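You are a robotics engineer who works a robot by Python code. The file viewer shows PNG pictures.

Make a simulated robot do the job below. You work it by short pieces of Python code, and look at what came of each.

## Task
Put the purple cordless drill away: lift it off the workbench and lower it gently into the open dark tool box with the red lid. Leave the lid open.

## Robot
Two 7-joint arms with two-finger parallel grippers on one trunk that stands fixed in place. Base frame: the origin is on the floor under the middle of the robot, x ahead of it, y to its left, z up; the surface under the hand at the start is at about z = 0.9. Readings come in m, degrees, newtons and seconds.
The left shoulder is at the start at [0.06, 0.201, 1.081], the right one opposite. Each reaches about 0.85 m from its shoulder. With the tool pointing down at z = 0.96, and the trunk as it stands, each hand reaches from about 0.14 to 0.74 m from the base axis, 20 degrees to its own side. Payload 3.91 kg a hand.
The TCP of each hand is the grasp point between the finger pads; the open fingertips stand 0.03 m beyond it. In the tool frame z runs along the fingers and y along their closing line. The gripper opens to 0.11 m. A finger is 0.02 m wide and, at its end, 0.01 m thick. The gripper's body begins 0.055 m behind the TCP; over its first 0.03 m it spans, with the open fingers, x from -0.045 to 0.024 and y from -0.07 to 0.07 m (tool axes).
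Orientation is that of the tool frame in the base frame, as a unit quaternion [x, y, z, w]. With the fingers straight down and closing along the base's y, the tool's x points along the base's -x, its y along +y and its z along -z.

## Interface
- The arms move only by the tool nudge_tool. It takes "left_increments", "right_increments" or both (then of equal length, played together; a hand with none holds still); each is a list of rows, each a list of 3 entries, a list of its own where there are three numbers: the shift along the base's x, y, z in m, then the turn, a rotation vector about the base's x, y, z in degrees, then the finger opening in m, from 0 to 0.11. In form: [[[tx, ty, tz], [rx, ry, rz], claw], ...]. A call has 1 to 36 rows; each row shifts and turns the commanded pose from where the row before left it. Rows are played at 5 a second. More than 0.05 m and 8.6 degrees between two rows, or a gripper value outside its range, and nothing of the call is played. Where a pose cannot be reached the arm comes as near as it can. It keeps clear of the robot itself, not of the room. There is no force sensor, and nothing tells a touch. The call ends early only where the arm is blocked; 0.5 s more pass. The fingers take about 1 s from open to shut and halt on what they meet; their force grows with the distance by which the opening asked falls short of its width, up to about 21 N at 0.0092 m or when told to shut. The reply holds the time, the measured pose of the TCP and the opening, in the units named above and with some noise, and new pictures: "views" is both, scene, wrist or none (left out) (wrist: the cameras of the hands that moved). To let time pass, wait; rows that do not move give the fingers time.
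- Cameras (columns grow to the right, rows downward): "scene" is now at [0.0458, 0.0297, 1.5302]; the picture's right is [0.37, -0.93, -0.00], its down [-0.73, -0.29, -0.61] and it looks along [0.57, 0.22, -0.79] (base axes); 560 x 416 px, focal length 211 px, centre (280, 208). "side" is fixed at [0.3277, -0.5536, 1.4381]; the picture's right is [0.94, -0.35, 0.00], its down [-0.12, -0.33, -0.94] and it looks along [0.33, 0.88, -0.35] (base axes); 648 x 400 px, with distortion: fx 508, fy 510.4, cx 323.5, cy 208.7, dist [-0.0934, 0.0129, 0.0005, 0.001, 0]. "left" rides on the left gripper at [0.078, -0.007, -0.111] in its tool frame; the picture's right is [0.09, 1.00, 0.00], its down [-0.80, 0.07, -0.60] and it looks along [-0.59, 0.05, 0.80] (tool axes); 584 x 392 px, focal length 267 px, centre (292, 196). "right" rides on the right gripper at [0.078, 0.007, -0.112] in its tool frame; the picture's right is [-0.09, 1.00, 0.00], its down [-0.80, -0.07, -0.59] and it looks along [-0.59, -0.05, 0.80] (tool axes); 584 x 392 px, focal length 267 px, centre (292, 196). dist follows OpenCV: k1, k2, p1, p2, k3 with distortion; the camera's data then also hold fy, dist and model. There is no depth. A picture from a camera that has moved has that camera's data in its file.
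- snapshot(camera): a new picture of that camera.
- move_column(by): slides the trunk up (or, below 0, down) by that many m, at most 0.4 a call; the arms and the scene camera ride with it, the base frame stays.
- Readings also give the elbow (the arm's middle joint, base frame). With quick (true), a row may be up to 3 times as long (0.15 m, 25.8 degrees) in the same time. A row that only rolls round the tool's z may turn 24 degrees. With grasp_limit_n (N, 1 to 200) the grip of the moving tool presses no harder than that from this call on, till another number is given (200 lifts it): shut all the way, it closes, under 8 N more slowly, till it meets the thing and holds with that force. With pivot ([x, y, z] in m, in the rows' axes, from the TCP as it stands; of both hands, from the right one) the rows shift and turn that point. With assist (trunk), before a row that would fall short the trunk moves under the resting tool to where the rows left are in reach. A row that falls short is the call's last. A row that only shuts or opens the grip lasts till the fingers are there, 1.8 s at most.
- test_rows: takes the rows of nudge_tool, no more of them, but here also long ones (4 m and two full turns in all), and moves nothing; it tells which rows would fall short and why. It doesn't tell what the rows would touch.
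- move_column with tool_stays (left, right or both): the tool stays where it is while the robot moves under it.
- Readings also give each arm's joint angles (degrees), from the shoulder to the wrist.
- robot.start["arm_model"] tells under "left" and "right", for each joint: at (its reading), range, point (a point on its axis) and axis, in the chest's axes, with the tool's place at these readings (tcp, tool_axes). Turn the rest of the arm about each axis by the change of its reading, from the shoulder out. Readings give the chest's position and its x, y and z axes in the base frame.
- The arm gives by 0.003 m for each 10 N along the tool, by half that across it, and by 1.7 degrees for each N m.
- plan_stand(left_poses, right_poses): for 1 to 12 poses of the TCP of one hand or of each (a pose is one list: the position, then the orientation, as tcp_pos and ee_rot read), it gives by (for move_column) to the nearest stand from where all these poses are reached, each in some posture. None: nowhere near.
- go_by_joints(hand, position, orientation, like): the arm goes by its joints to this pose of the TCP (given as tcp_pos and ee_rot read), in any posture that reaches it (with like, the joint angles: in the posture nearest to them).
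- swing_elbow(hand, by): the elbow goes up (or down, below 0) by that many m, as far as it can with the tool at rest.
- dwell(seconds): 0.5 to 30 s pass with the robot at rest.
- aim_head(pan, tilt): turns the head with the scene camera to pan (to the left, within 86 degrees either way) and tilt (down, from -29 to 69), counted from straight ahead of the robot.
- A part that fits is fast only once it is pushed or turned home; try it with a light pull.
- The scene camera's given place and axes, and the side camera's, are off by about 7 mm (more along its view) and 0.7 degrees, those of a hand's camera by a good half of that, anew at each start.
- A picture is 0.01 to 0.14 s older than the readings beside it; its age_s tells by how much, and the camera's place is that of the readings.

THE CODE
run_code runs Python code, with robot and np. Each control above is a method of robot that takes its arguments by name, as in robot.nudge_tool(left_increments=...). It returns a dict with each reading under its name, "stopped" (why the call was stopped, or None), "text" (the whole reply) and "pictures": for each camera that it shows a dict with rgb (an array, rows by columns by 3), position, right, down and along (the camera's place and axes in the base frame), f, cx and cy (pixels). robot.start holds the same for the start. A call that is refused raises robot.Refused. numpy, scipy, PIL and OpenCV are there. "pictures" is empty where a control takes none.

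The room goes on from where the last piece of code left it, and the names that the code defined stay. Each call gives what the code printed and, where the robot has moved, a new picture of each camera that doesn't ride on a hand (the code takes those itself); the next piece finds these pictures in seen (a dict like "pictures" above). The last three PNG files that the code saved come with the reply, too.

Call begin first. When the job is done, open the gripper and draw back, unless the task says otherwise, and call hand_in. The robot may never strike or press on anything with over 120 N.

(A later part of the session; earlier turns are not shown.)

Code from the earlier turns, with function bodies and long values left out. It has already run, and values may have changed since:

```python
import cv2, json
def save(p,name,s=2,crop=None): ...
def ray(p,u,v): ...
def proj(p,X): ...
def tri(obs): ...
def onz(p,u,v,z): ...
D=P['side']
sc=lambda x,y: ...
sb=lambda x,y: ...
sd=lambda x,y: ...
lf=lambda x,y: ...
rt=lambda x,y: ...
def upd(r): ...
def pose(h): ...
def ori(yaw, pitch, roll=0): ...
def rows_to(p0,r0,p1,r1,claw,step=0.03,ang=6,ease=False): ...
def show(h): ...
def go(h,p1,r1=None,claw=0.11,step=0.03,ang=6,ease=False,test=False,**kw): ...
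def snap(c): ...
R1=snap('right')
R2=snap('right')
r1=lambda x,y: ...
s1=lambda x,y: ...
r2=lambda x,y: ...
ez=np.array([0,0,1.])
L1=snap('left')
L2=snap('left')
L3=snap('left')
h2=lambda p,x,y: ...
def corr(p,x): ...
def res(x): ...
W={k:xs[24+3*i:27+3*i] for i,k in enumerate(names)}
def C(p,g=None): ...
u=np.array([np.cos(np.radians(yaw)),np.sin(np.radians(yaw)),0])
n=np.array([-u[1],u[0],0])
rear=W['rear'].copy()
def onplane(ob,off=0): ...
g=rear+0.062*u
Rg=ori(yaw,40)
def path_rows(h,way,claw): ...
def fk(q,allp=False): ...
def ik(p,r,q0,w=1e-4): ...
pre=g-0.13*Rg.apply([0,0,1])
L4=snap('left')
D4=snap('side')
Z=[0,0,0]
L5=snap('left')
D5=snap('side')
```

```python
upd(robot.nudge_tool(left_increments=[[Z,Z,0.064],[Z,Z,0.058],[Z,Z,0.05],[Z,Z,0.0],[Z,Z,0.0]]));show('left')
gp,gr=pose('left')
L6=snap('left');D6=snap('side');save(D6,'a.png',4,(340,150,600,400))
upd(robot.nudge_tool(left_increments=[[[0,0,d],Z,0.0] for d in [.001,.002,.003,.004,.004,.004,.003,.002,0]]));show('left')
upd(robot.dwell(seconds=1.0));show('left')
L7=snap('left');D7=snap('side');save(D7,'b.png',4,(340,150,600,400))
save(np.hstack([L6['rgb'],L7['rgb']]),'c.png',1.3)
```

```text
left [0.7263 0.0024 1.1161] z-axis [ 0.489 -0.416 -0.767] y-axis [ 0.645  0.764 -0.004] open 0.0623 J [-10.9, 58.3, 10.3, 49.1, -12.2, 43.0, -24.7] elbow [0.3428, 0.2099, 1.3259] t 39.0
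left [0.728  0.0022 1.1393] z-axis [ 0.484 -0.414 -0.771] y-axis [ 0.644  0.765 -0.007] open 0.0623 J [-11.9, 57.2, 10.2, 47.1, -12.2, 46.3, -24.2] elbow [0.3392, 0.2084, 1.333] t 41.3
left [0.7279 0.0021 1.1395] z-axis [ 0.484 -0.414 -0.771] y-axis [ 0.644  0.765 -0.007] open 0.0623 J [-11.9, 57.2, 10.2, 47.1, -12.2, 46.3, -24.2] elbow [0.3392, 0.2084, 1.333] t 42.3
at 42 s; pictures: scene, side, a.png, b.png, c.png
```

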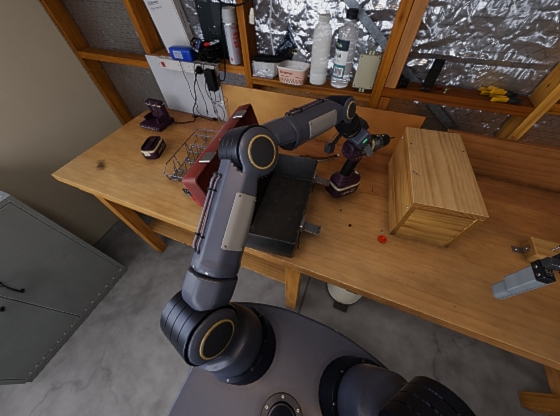

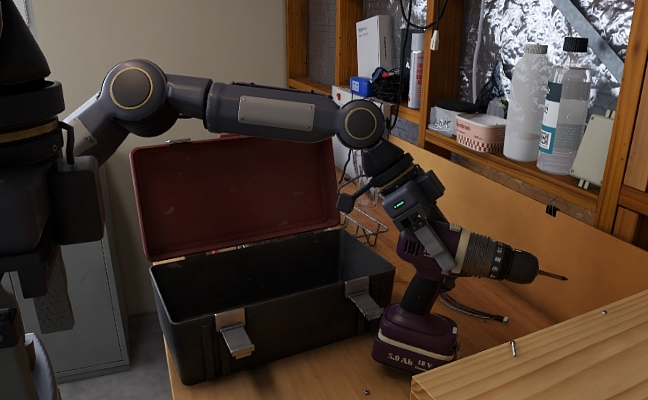

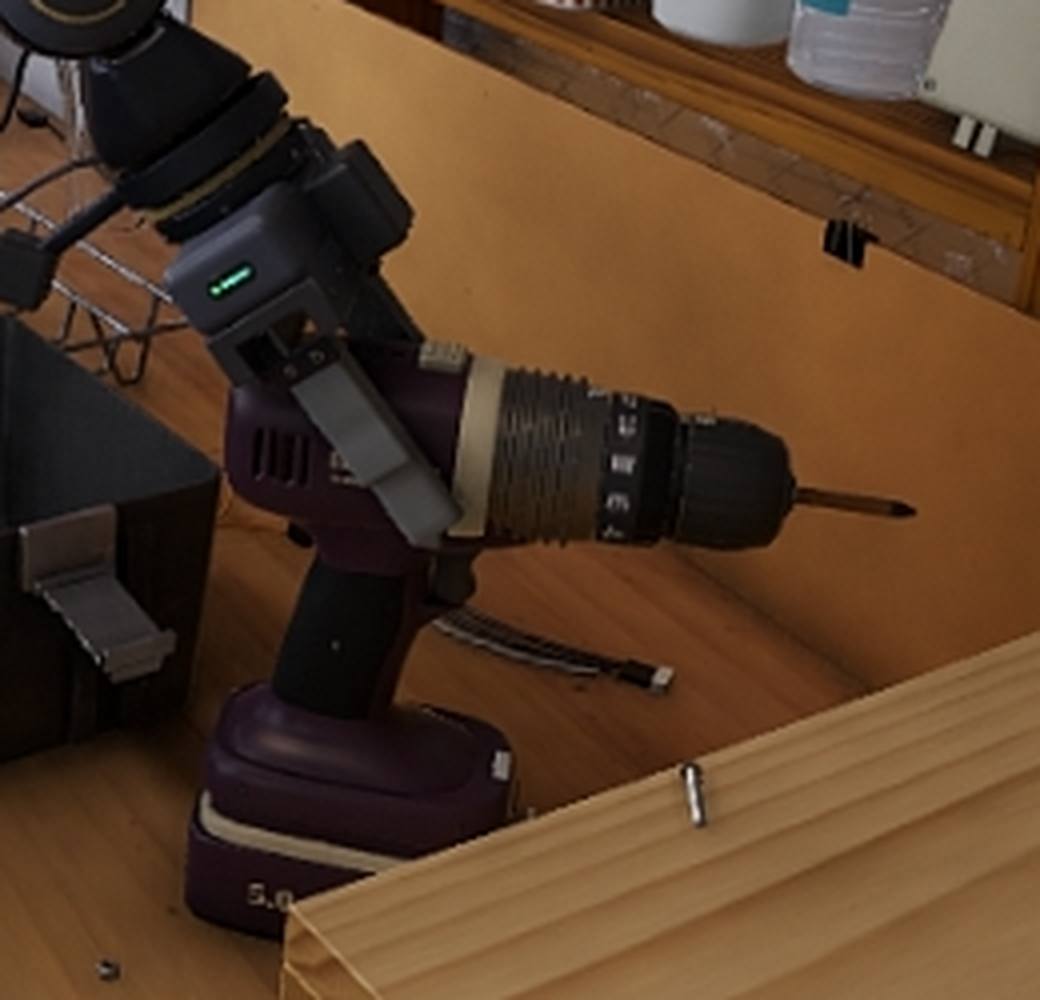

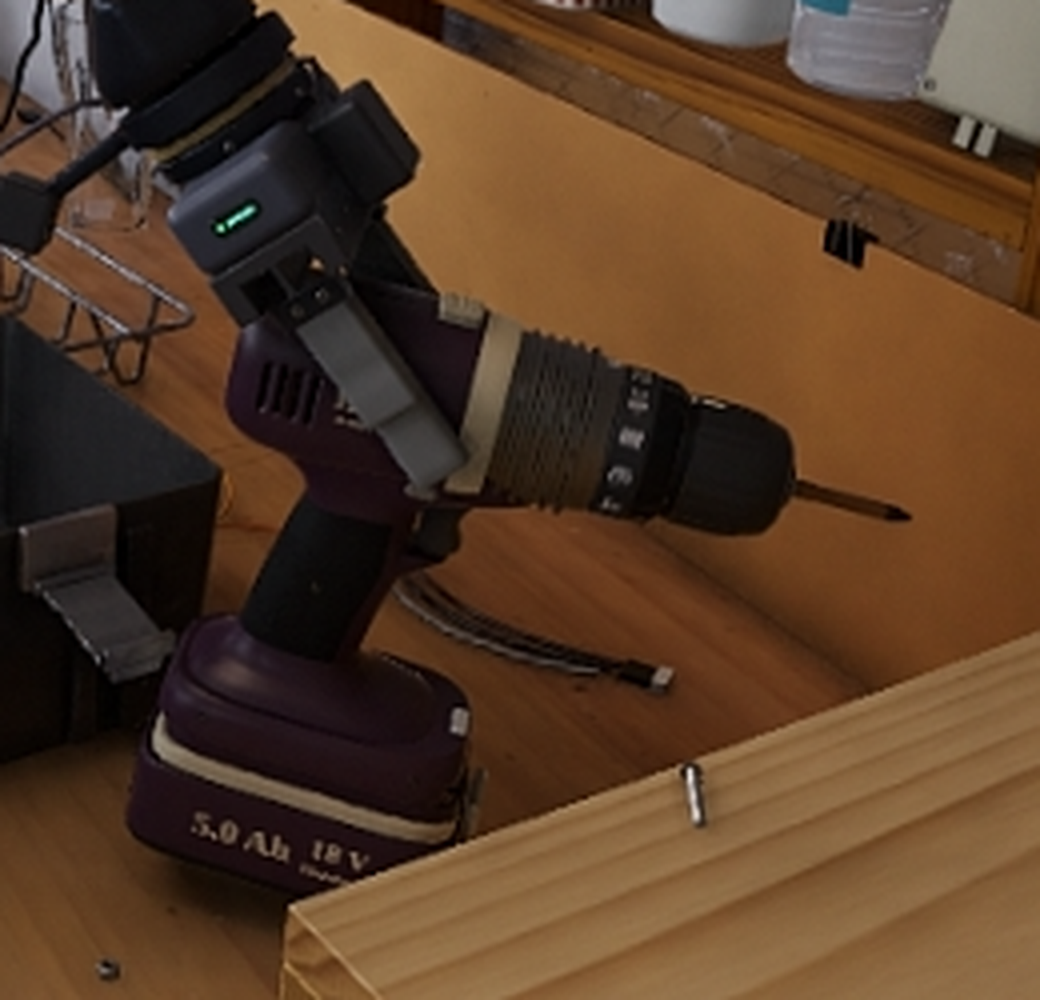

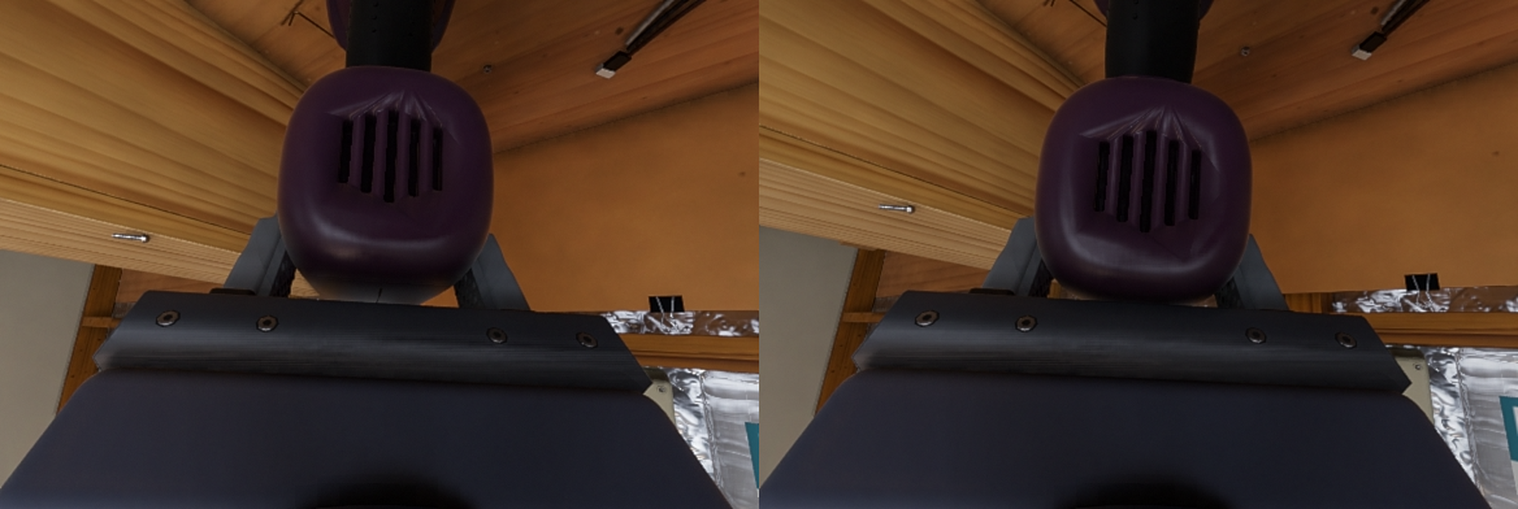

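```python
def sp(x,y,off): return onplane((D,340+x/4-.5,150+y/4-.5),off)
A=np.array([sp(915,511,0),sp(443,354,0),sp(336,645,-0.017),sp(501,765,0),sp(622,463,-0.025),sp(281,455,-0.028)])
B=np.array([sp(910,517,0),sp(462,307,0),sp(315,587,-0.017),sp(459,720,0),sp(631,437,-0.025),sp(289,391,-0.028)])
def rigid(A,B):
    a=A-A.mean(0);b=B-B.mean(0);th=np.arctan2((a[:,0]*b[:,1]-a[:,1]*b[:,0]).sum(),(a*b).sum())
    Rm=np.array([[np.cos(th),-np.sin(th)],[np.sin(th),np.cos(th)]]);t=B.mean(0)-Rm@A.mean(0);return th,Rm,t
th,Rm2,t=rigid(A,B);print(np.degrees(th),np.abs(A@Rm2.T+t-B).max())
dp=pose('left')[0]-gp;dh=np.array([dp@u,dp[2]]);print(dh)
print('pivot',np.linalg.solve(np.eye(2)-Rm2,t-dh))
for k,p in [('batt rear top',[0.003,0.97]),('batt rear bot',[-0.003,0.9]),('batt front bot',[0.118,0.9]),('grip',[0.07,1.107])]:print(k,Rm2@p+t)
for p in [[0.6433,0.0703,0.982],[0.6765,0.0735,0.985]]:print('latch',(p-rear)@u,(p-rear)@n)
upd(robot.dwell(seconds=3))
L8=snap('left');D8=snap('side')
def shift(a,b,box):
    x0,y0,x1,y1=box;f=lambda p:cv2.cvtColor(p['rgb'],cv2.COLOR_RGB2GRAY).astype(np.float32)
    T=f(a)[y0:y1,x0:x1];m=cv2.matchTemplate(f(b),T,cv2.TM_CCOEFF_NORMED);_,v,_,l=cv2.minMaxLoc(m);return l[0]-x0,l[1]-y0,round(v,3)
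print(shift(L7,L8,(255,80,345,190)),shift(D7,D8,(490,240,575,290)),'latch',shift(D,D8,(340,275,378,318)))
save(snap('scene'),'a.png',10,(295,120,395,210))
```

```text
-7.54795049755187 0.0013296884445237467
[0.0014 0.0234]
pivot [0.0429 1.1122]
batt rear top [-0.0139  0.9999]
batt rear bot [-0.0291  0.9313]
batt front bot [0.0909 0.9154]
grip [0.0705 1.1269]
latch -0.04469069659788798 -0.0013808486415474164
latch -0.021232034652934845 0.02232930065685238
(0, 0, 0.997) (0, 0, 0.998) latch (0, 0, 0.983)
at 45 s; pictures: scene, side, a.png
```

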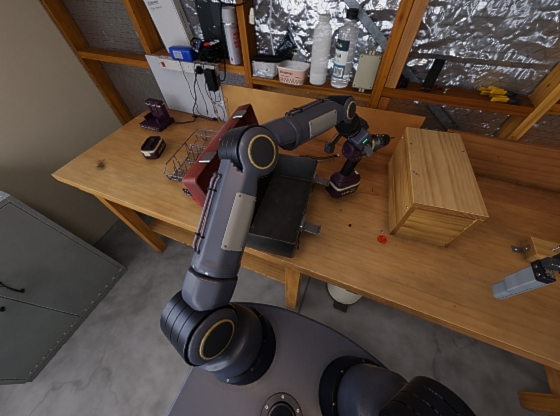

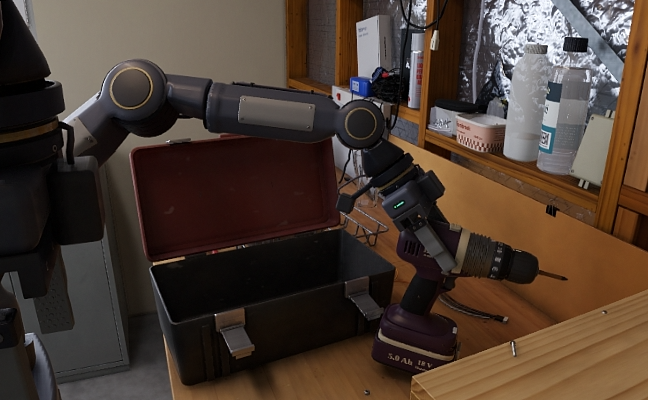

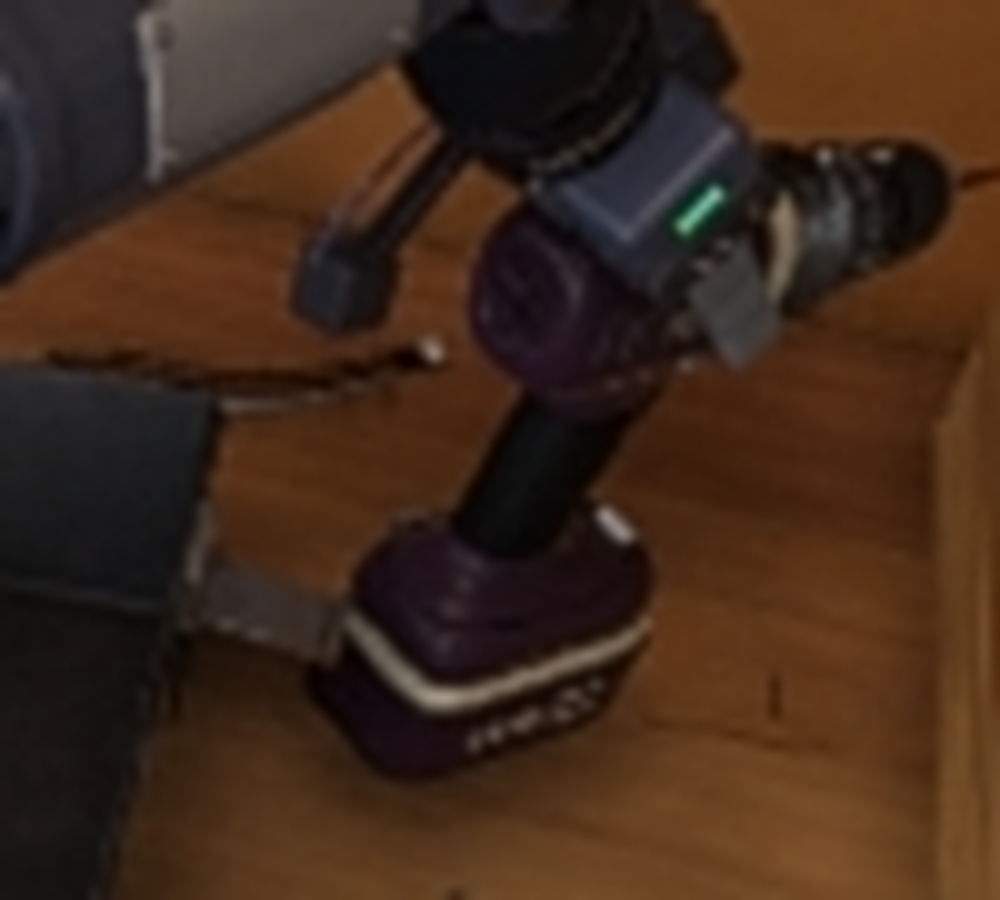

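```python
def nud(dp=Z,rv=Z,nrow=6,claw=0.0,**kw):
    w=np.sin(np.pi*(np.arange(nrow)+.5)/nrow);w/=w.sum()
    r=upd(robot.nudge_tool(left_increments=[[(np.array(dp)*k).tolist(),(np.array(rv)*k).tolist(),claw] for k in w],**kw))
    if r['stopped']:print('STOPPED',r['stopped'])
    show('left');return r
nud(0.008*u-0.006*n)
L9=snap('left');print(shift(L7,L9,(255,80,345,190)))
nud(Z,-7.5*n,8)
upd(robot.dwell(seconds=1.5))
L10=snap('left');D10=snap('side');print(shift(L7,L10,(255,80,345,190)))
save(D10,'a.png',4,(340,150,600,400));save(np.hstack([L7['rgb'],L10['rgb']]),'b.png',1.3)
```

```text
left [ 0.731  -0.0058  1.1407] z-axis [ 0.484 -0.414 -0.771] y-axis [ 0.644  0.765 -0.007] open 0.0623 J [-12.9, 58.5, 9.9, 44.6, -12.3, 47.4, -23.6] elbow [0.3422, 0.2019, 1.3293] t 47.4
(0, 0, 0.996)
left [ 0.7297 -0.007   1.1387] z-axis [ 0.557 -0.478 -0.679] y-axis [ 0.646  0.763 -0.007] open 0.0621 J [-9.5, 55.2, 13.0, 54.3, -10.7, 34.7, -26.2] elbow [0.3356, 0.2241, 1.3398] t 49.2
(0, 19, 0.865)
at 51 s; pictures: scene, side, a.png, b.png
```

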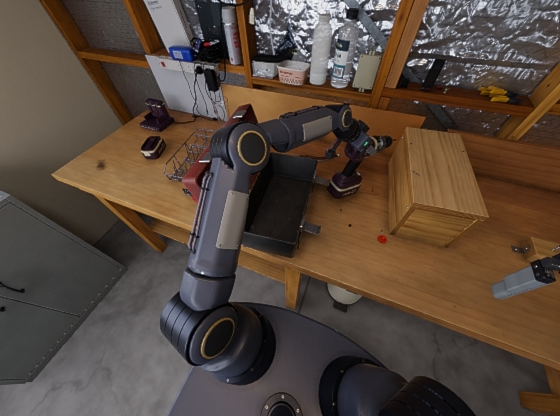

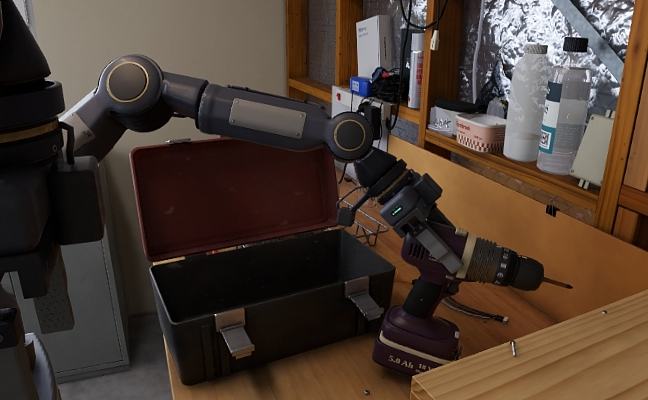

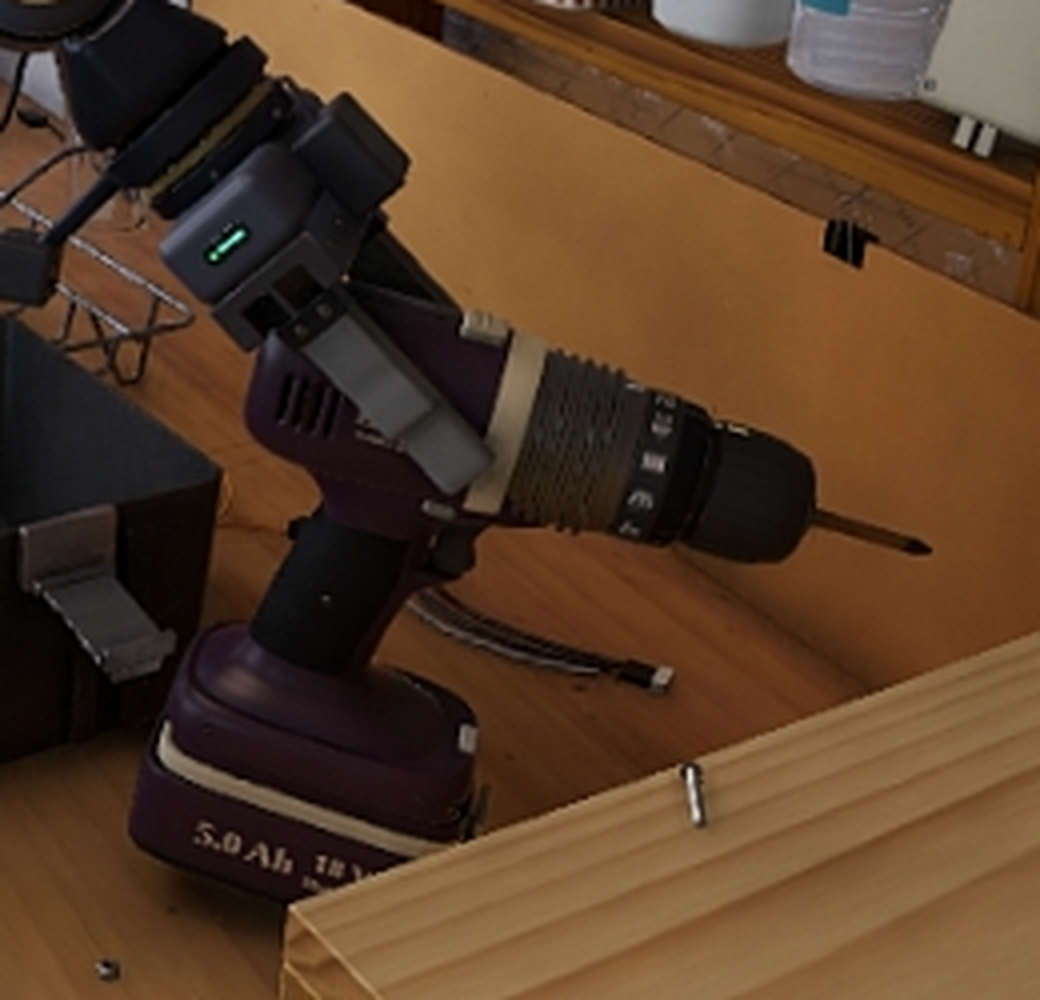

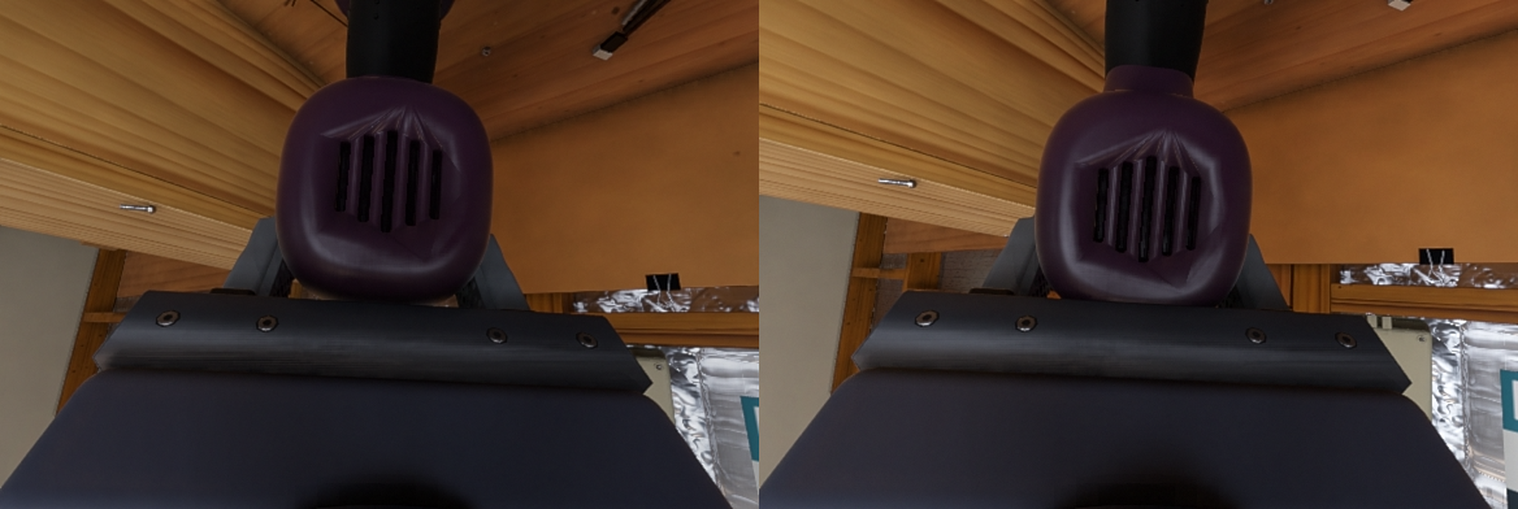

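```python
p10,r10=pose('left');off=(p10-rear)@n;print('off',off)
def feats(L_,off):
    return np.array([sp(x,y,o+off) for (x,y),o in zip(L_,[0,0,-0.017,0,-0.025,-0.028])])
B2=feats([(932,549),(484,325),(326,599),(467,738),(653,461),(306,404)],off)
th2,Rm3,t3=rigid(A,B2);print(np.degrees(th2),np.abs(A@Rm3.T+t3-B2).max())
for k,p in [('batt rear top',[0.003,0.97]),('batt rear bot',[-0.003,0.9]),('batt front bot',[0.115,0.9]),('grip',[0.07,1.107]),('rear top',[0.005,1.135])]:print(k,Rm3@p+t3)
tc=np.array([(p10-rear)@u,p10[2]]);print('tcp',tc,'in drill frame',Rm3.T@(tc-t3))
p7=np.array([0.7279,0.0021,1.1395]);tc7=np.array([(p7-rear)@u,p7[2]]);print('prev',Rm2.T@(tc7-t))
print((gp-rear)@u,gp[2])
save(D10,'a.png',8,(380,200,500,330))
```

```text
off -0.005591708919723576
-9.311654487413266 0.0011740345137668529
batt rear top [-0.0099  0.9997]
batt rear bot [-0.0271  0.9316]
batt front bot [0.0893 0.9125]
grip [0.0784 1.124 ]
rear top [0.0188 1.1622]
tcp [0.071  1.1385] in drill frame [0.0604 1.1201]
prev [0.0619 1.1186]
0.06254028445540291 1.1161
at 51 s; pictures: a.png
```

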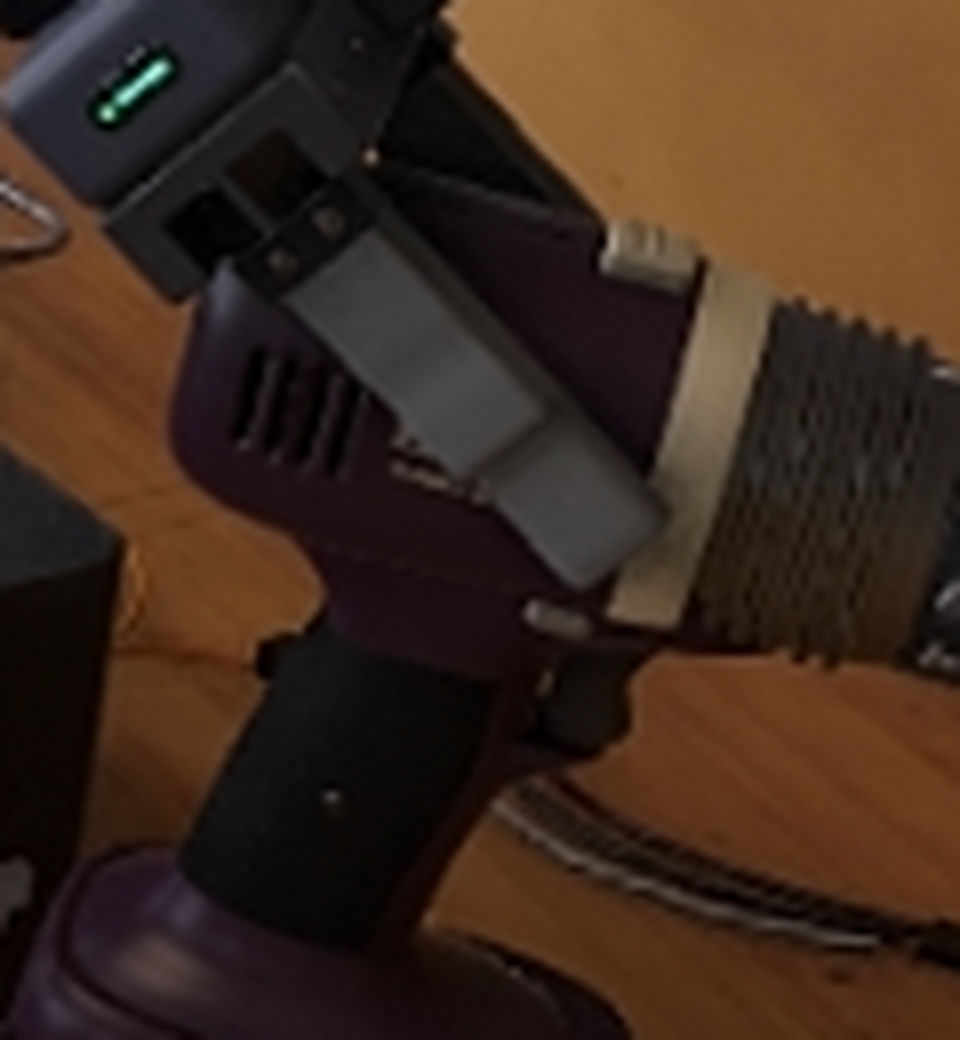

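```python
print('crate far corner',tri([h2(C(R2),497,383),h2(C(R1),495,403),h2(C(L2),517,457),h2(C(L3),613,351)]))
print('crate near corner',tri([h2(C(R2),112,95),h2(C(R1),460,127),h2(C(L2),246,236),h2(C(L1),163,372)]))
print('crate near bottom',tri([h2(C(L2),314,117),h2(C(L1),262,283),rt(456,374)]))
tip2=Rm3@[0.24,1.106]+t3;print('tip now',rear*[1,1,0]+tip2[0]*u+off*n+tip2[1]*ez)
```

```text
crate far corner (array([ 0.9837, -0.1551,  1.0857]), [0.0017, 0.0014, 0.0033, 0.0006])
crate near corner (array([ 0.569 , -0.1897,  1.0869]), [0.0018, 0.0016, 0.0016, 0.002])
crate near bottom (array([ 0.5742, -0.2009,  0.894 ]), [0.0014, 0.004, 0.0031])
tip now [ 0.8639 -0.119   1.0955]
at 51 s; pictures: none, as the robot has not moved
```

```python
p,r=pose('left')
nud(np.array([0.728,-0.036,p[2]+0.002])-p,[0,0,15],14)
upd(robot.dwell(seconds=1.0))
L11=snap('left');D11=snap('side');print(shift(L10,L11,(255,100,345,210)))
save(D11,'a.png',4,(340,150,600,400));save(snap('scene'),'b.png',8,(295,110,415,230))
```

```text
left [ 0.727  -0.0366  1.1403] z-axis [ 0.665 -0.318 -0.676] y-axis [ 0.425  0.905 -0.007] open 0.0623 J [-24.1, 55.5, -5.4, 56.9, -14.7, 27.9, 0.4] elbow [0.3126, 0.1614, 1.3584] t 53.8
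(1, -1, 0.87)
at 55 s; pictures: scene, side, a.png, b.png
```

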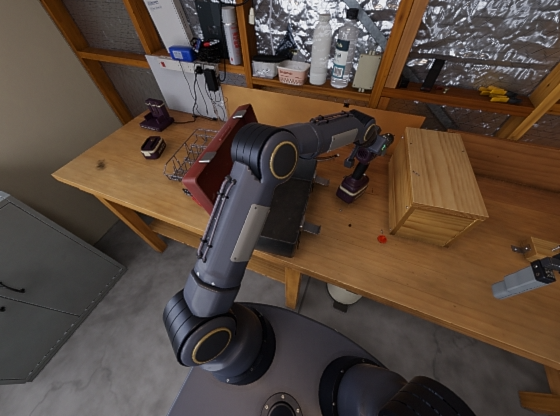

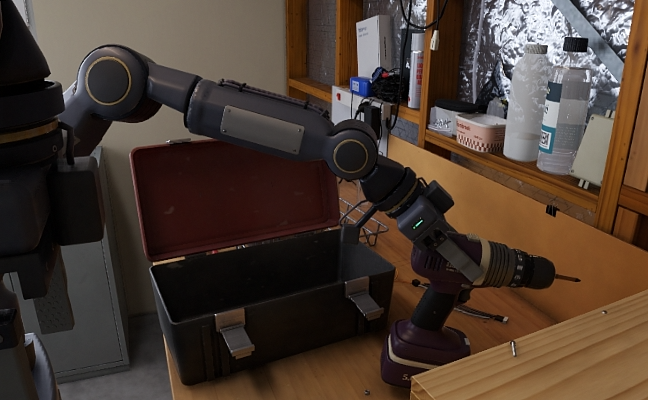

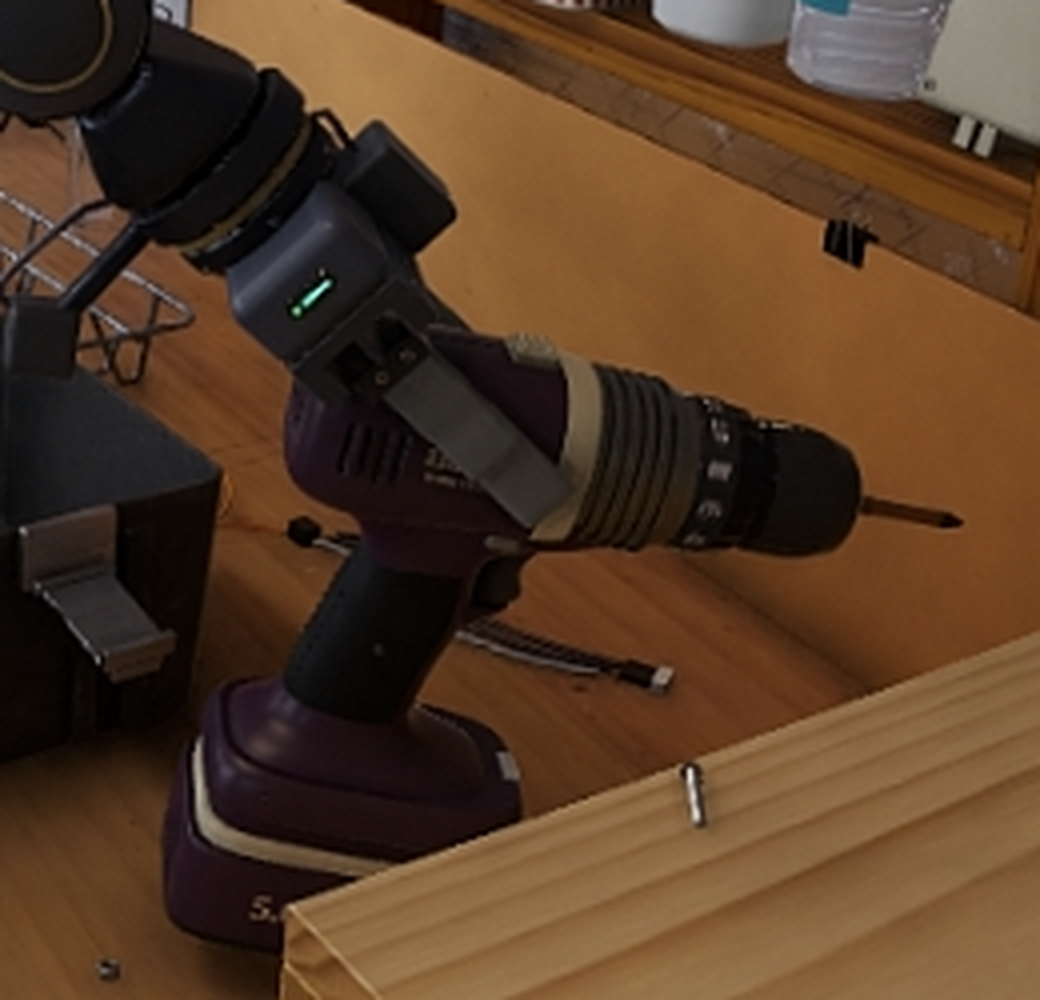

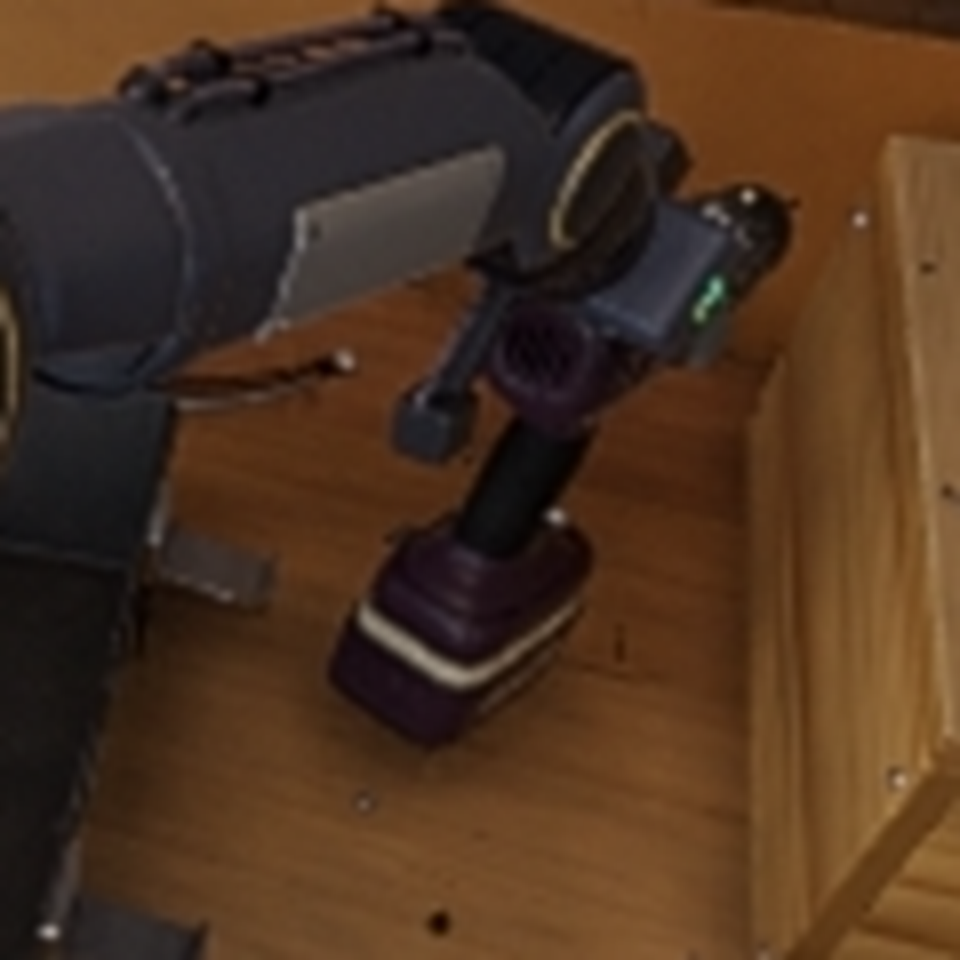

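```python
def axes():
    p,r=pose('left');nn=r.apply([0,1,0]);nn[2]=0;nn/=np.linalg.norm(nn);return np.array([nn[1],-nn[0],0]),nn
u2,n2=axes()
nud([0,0,-0.0145],Z,8)
La=snap('left');print(shift(L11,La,(255,100,345,210)))
p,r=pose('left')
piv=0.018*u2+np.array([0,0,0.9-p[2]])
nud([0,0,-0.0005],-9.0*n2,12,pivot=piv.tolist())
Lb=snap('left');Db=snap('side');print(shift(L11,Lb,(255,100,345,210)))
save(Db,'a.png',4,(340,150,600,400));save(snap('scene'),'b.png',8,(295,110,415,230))
```

```text
left [ 0.7277 -0.0349  1.1287] z-axis [ 0.666 -0.317 -0.675] y-axis [ 0.426  0.905 -0.004] open 0.0623 J [-23.7, 56.2, -5.6, 58.0, -14.8, 25.8, 0.4] elbow [0.3175, 0.1589, 1.3569] t 56.8
(0, 0, 0.994)
left [ 0.6957 -0.0204  1.1215] z-axis [ 0.755 -0.356 -0.551] y-axis [ 0.424  0.906 -0.005] open 0.0623 J [-25.7, 49.3, -10.2, 77.1, -15.9, 4.6, 3.5] elbow [0.2892, 0.1714, 1.3854] t 59.5
(0, 0, 0.923)
at 60 s; pictures: scene, side, a.png, b.png
```

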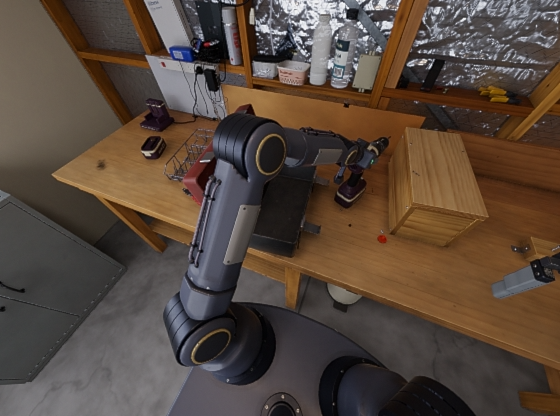

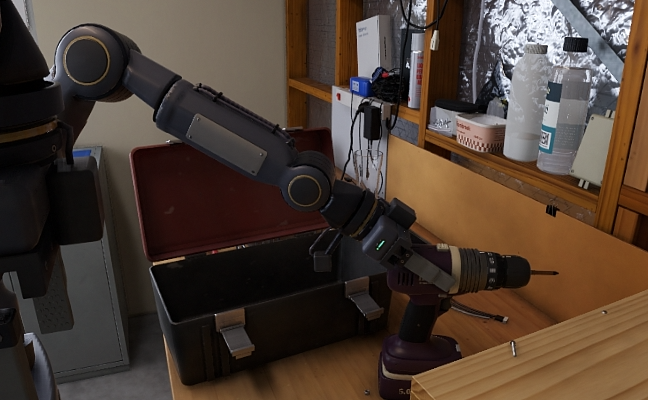

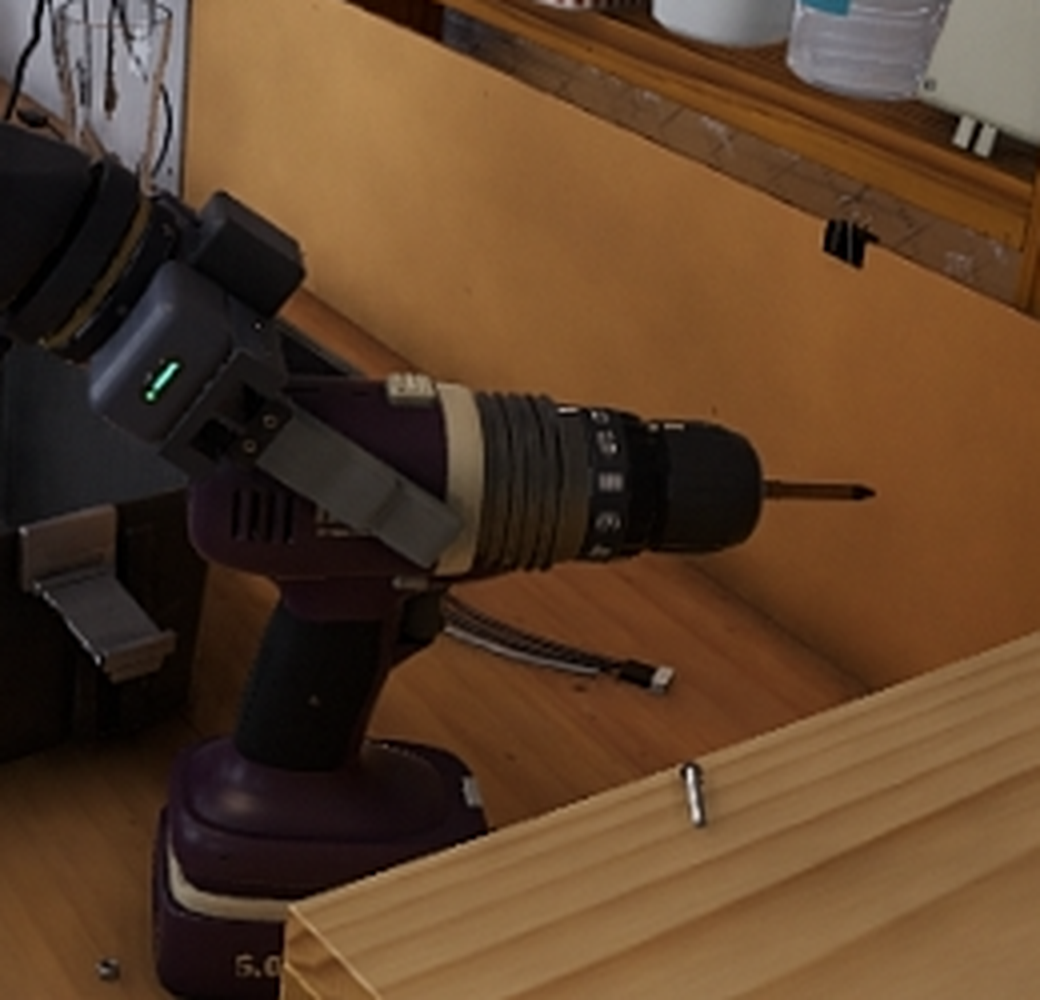

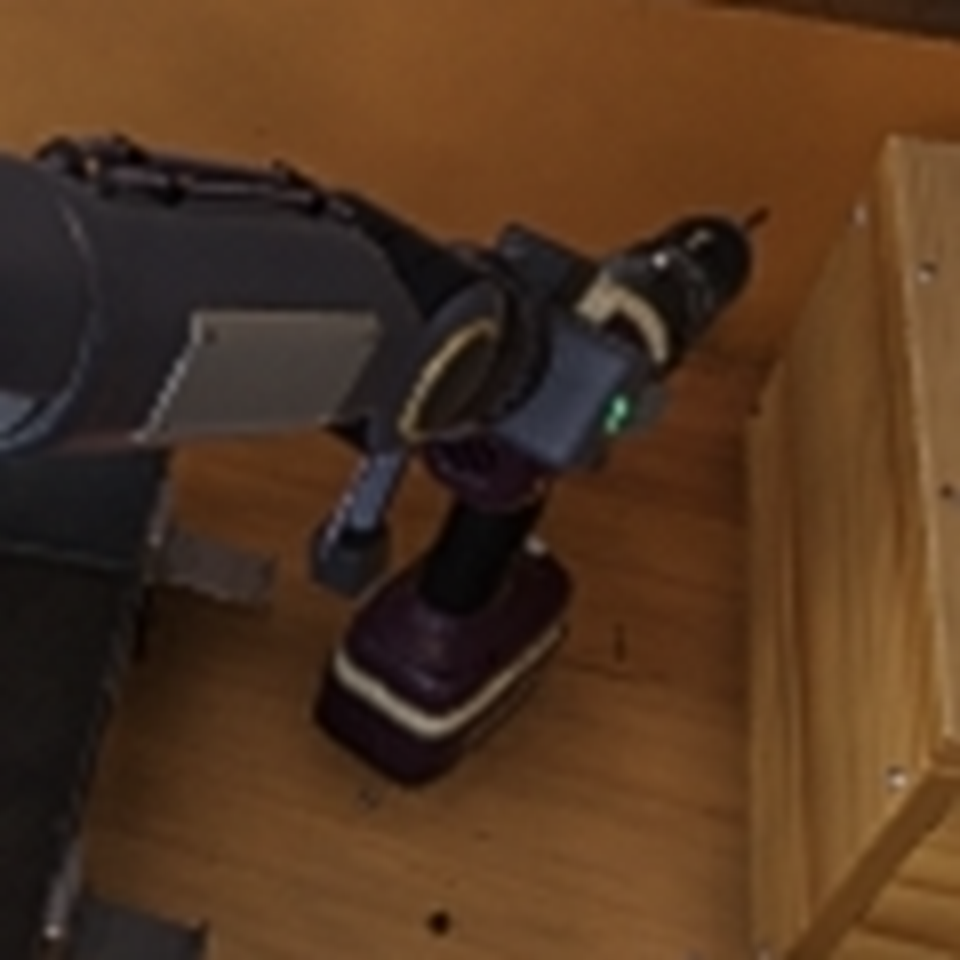

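```python
def plane_pt(cam,px,py,off=0,p=None,un=None):
    p=pose('left')[0] if p is None else p;uu,nn=axes() if un is None else un
    o,d=ray(C(cam,'side'),px,py);t=((p+off*nn-o)@nn)/(d@nn);X=o+t*d
    return np.round([(X-p)@uu,X[2]],4)
OFF=[0,0,-0.017,0,-0.025,-0.028]
def fit(L_,x0=340,y0=150,s=4,idx=range(6)):
    B=np.array([plane_pt(D,x0+x/s-.5,y0+y/s-.5,OFF[i]) for (x,y),i in zip(L_,idx)]);A_=A[list(idx)]
    th,Rm,t=rigid(A_,B);print('tilt',np.degrees(th).round(2),'err',np.abs(A_@Rm.T+t-B).max().round(4),'tcp in drill',Rm.T@(np.array([0,pose('left')[0][2]])-t),'rear/front bottom',Rm@[0,.9]+t,Rm@[.115,.9]+t)
fit([(875,492),(410,387),(314,700),(472,792),(611,482),(264,512)])
nud([0,0,-0.001],Z,3)
upd(robot.nudge_tool(left_increments=[[Z,Z,c] for c in [0.05,0.055,0.059,0.063,0.067,0.072,0.08,0.09,0.09]]));show('left')
Lc=snap('left');Dc=snap('side');print(shift(Lb,Lc,(255,100,345,210)),shift(Db,Dc,(490,245,570,295)))
save(Dc,'a.png',4,(340,150,600,400));save(Lc,'b.png',1.5)
```

```text
tilt -0.01 err 0.0012 tcp in drill [0.0605 1.1203] rear/front bottom [-0.0605  0.9012] [0.0545 0.9012]
left [ 0.6957 -0.0204  1.1215] z-axis [ 0.755 -0.356 -0.551] y-axis [ 0.424  0.906 -0.005] open 0.0623 J [-25.8, 49.3, -10.2, 77.1, -15.8, 4.6, 3.5] elbow [0.2892, 0.1714, 1.3854] t 60.2
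left [ 0.6944 -0.021   1.1201] z-axis [ 0.752 -0.355 -0.555] y-axis [ 0.424  0.905 -0.003] open 0.0895 J [-25.6, 49.6, -10.0, 76.7, -15.9, 5.0, 3.3] elbow [0.2904, 0.1716, 1.3858] t 64.0
(10, 2, 0.945) (-1, -1, 0.99)
at 64 s; pictures: scene, side, a.png, b.png
```

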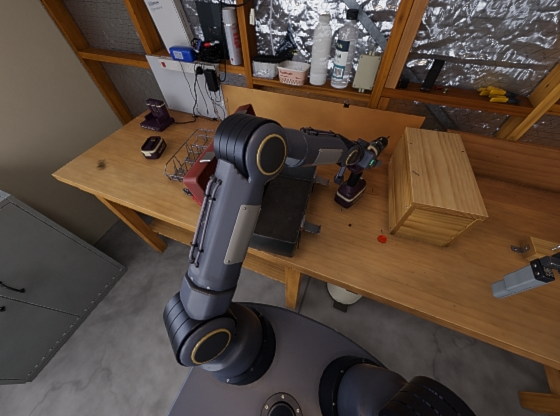

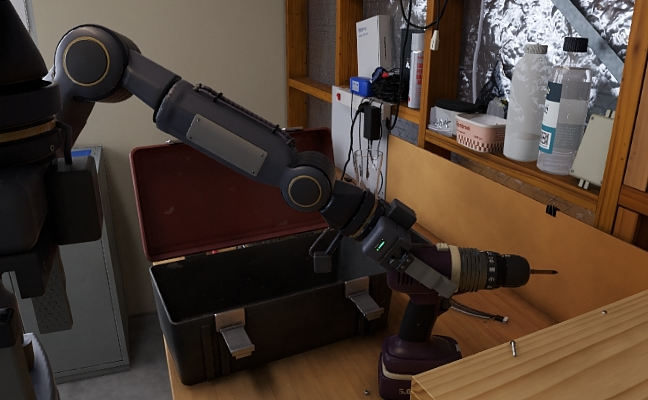

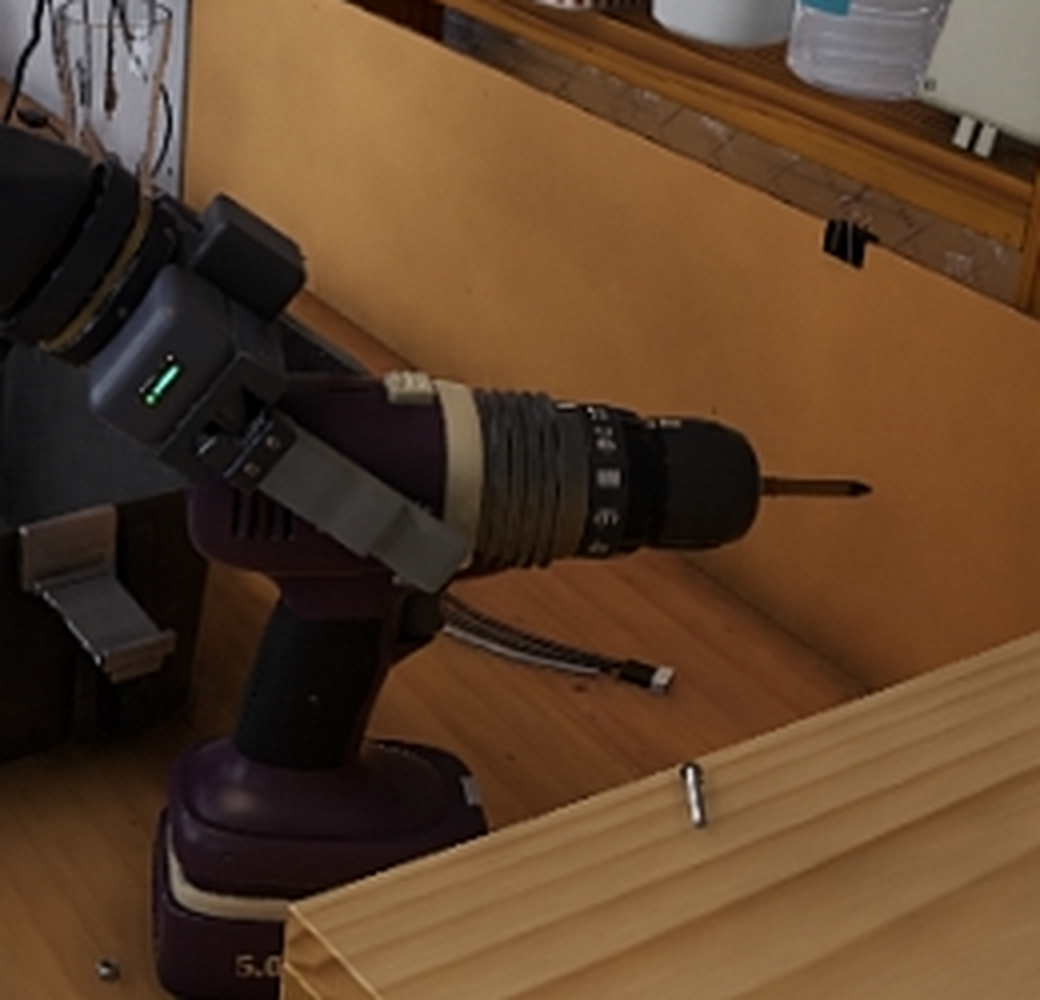

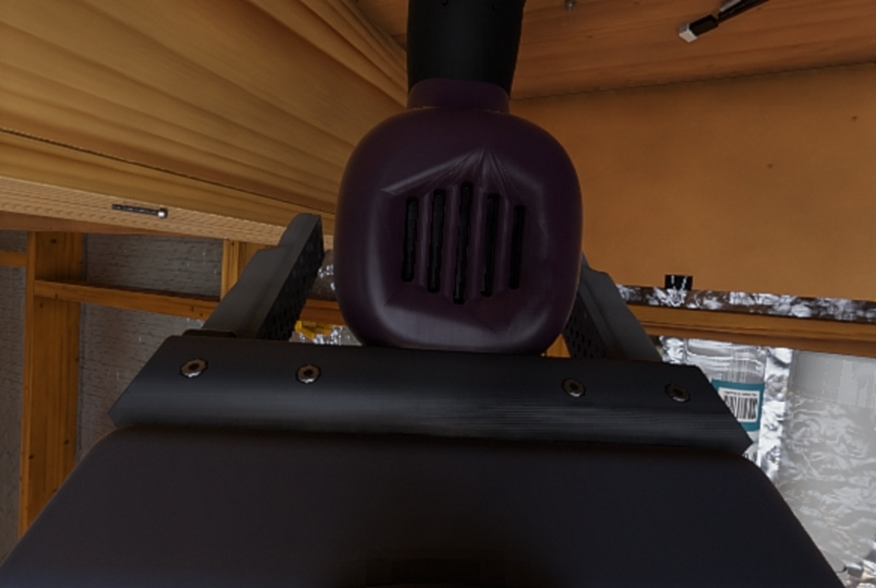

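```python
u2,n2=axes();yaw2=np.degrees(np.arctan2(u2[1],u2[0]));print(yaw2)
p,r=pose('left')
rear2=np.array([0.6957,-0.0204,1.1068])-0.0615*u2+0.002*n2
go('left',p-0.03*r.apply([0,0,1])+[0,0,0.01],r,claw=0.11,step=0.015,ease=True)
g2=rear2+0.077*u2;g2[2]=1.116;Rg2=ori(yaw2,33)
go('left',g2-0.07*Rg2.apply([0,0,1]),Rg2,step=0.015,ang=4,ease=True)
Ld=snap('left');save(Ld,'a.png',2)
print(proj(C(Ld,'left'),[rear2,rear2+0.073*u2+[0,0,0.0346]])*2+1)
```

```text
-25.118504544490687
left [ 0.6724 -0.0087  1.1453] z-axis [ 0.75  -0.354 -0.559] y-axis [ 0.425  0.905 -0.004] open 0.1097 J [-27.2, 44.0, -10.9, 81.7, -15.9, 5.9, 3.5] elbow [0.2701, 0.1832, 1.4057] t 65.7
left [ 0.6775 -0.0094  1.1759] z-axis [ 0.496 -0.232 -0.836] y-axis [0.424 0.906 0.   ] open 0.1097 J [-26.5, 49.9, -6.5, 54.8, -13.3, 50.1, -0.8] elbow [0.2888, 0.1692, 1.3858] t 68.1
[[611.9608  51.1187]
 [583.4093 323.1397]]
at 68 s; pictures: scene, side, a.png
```

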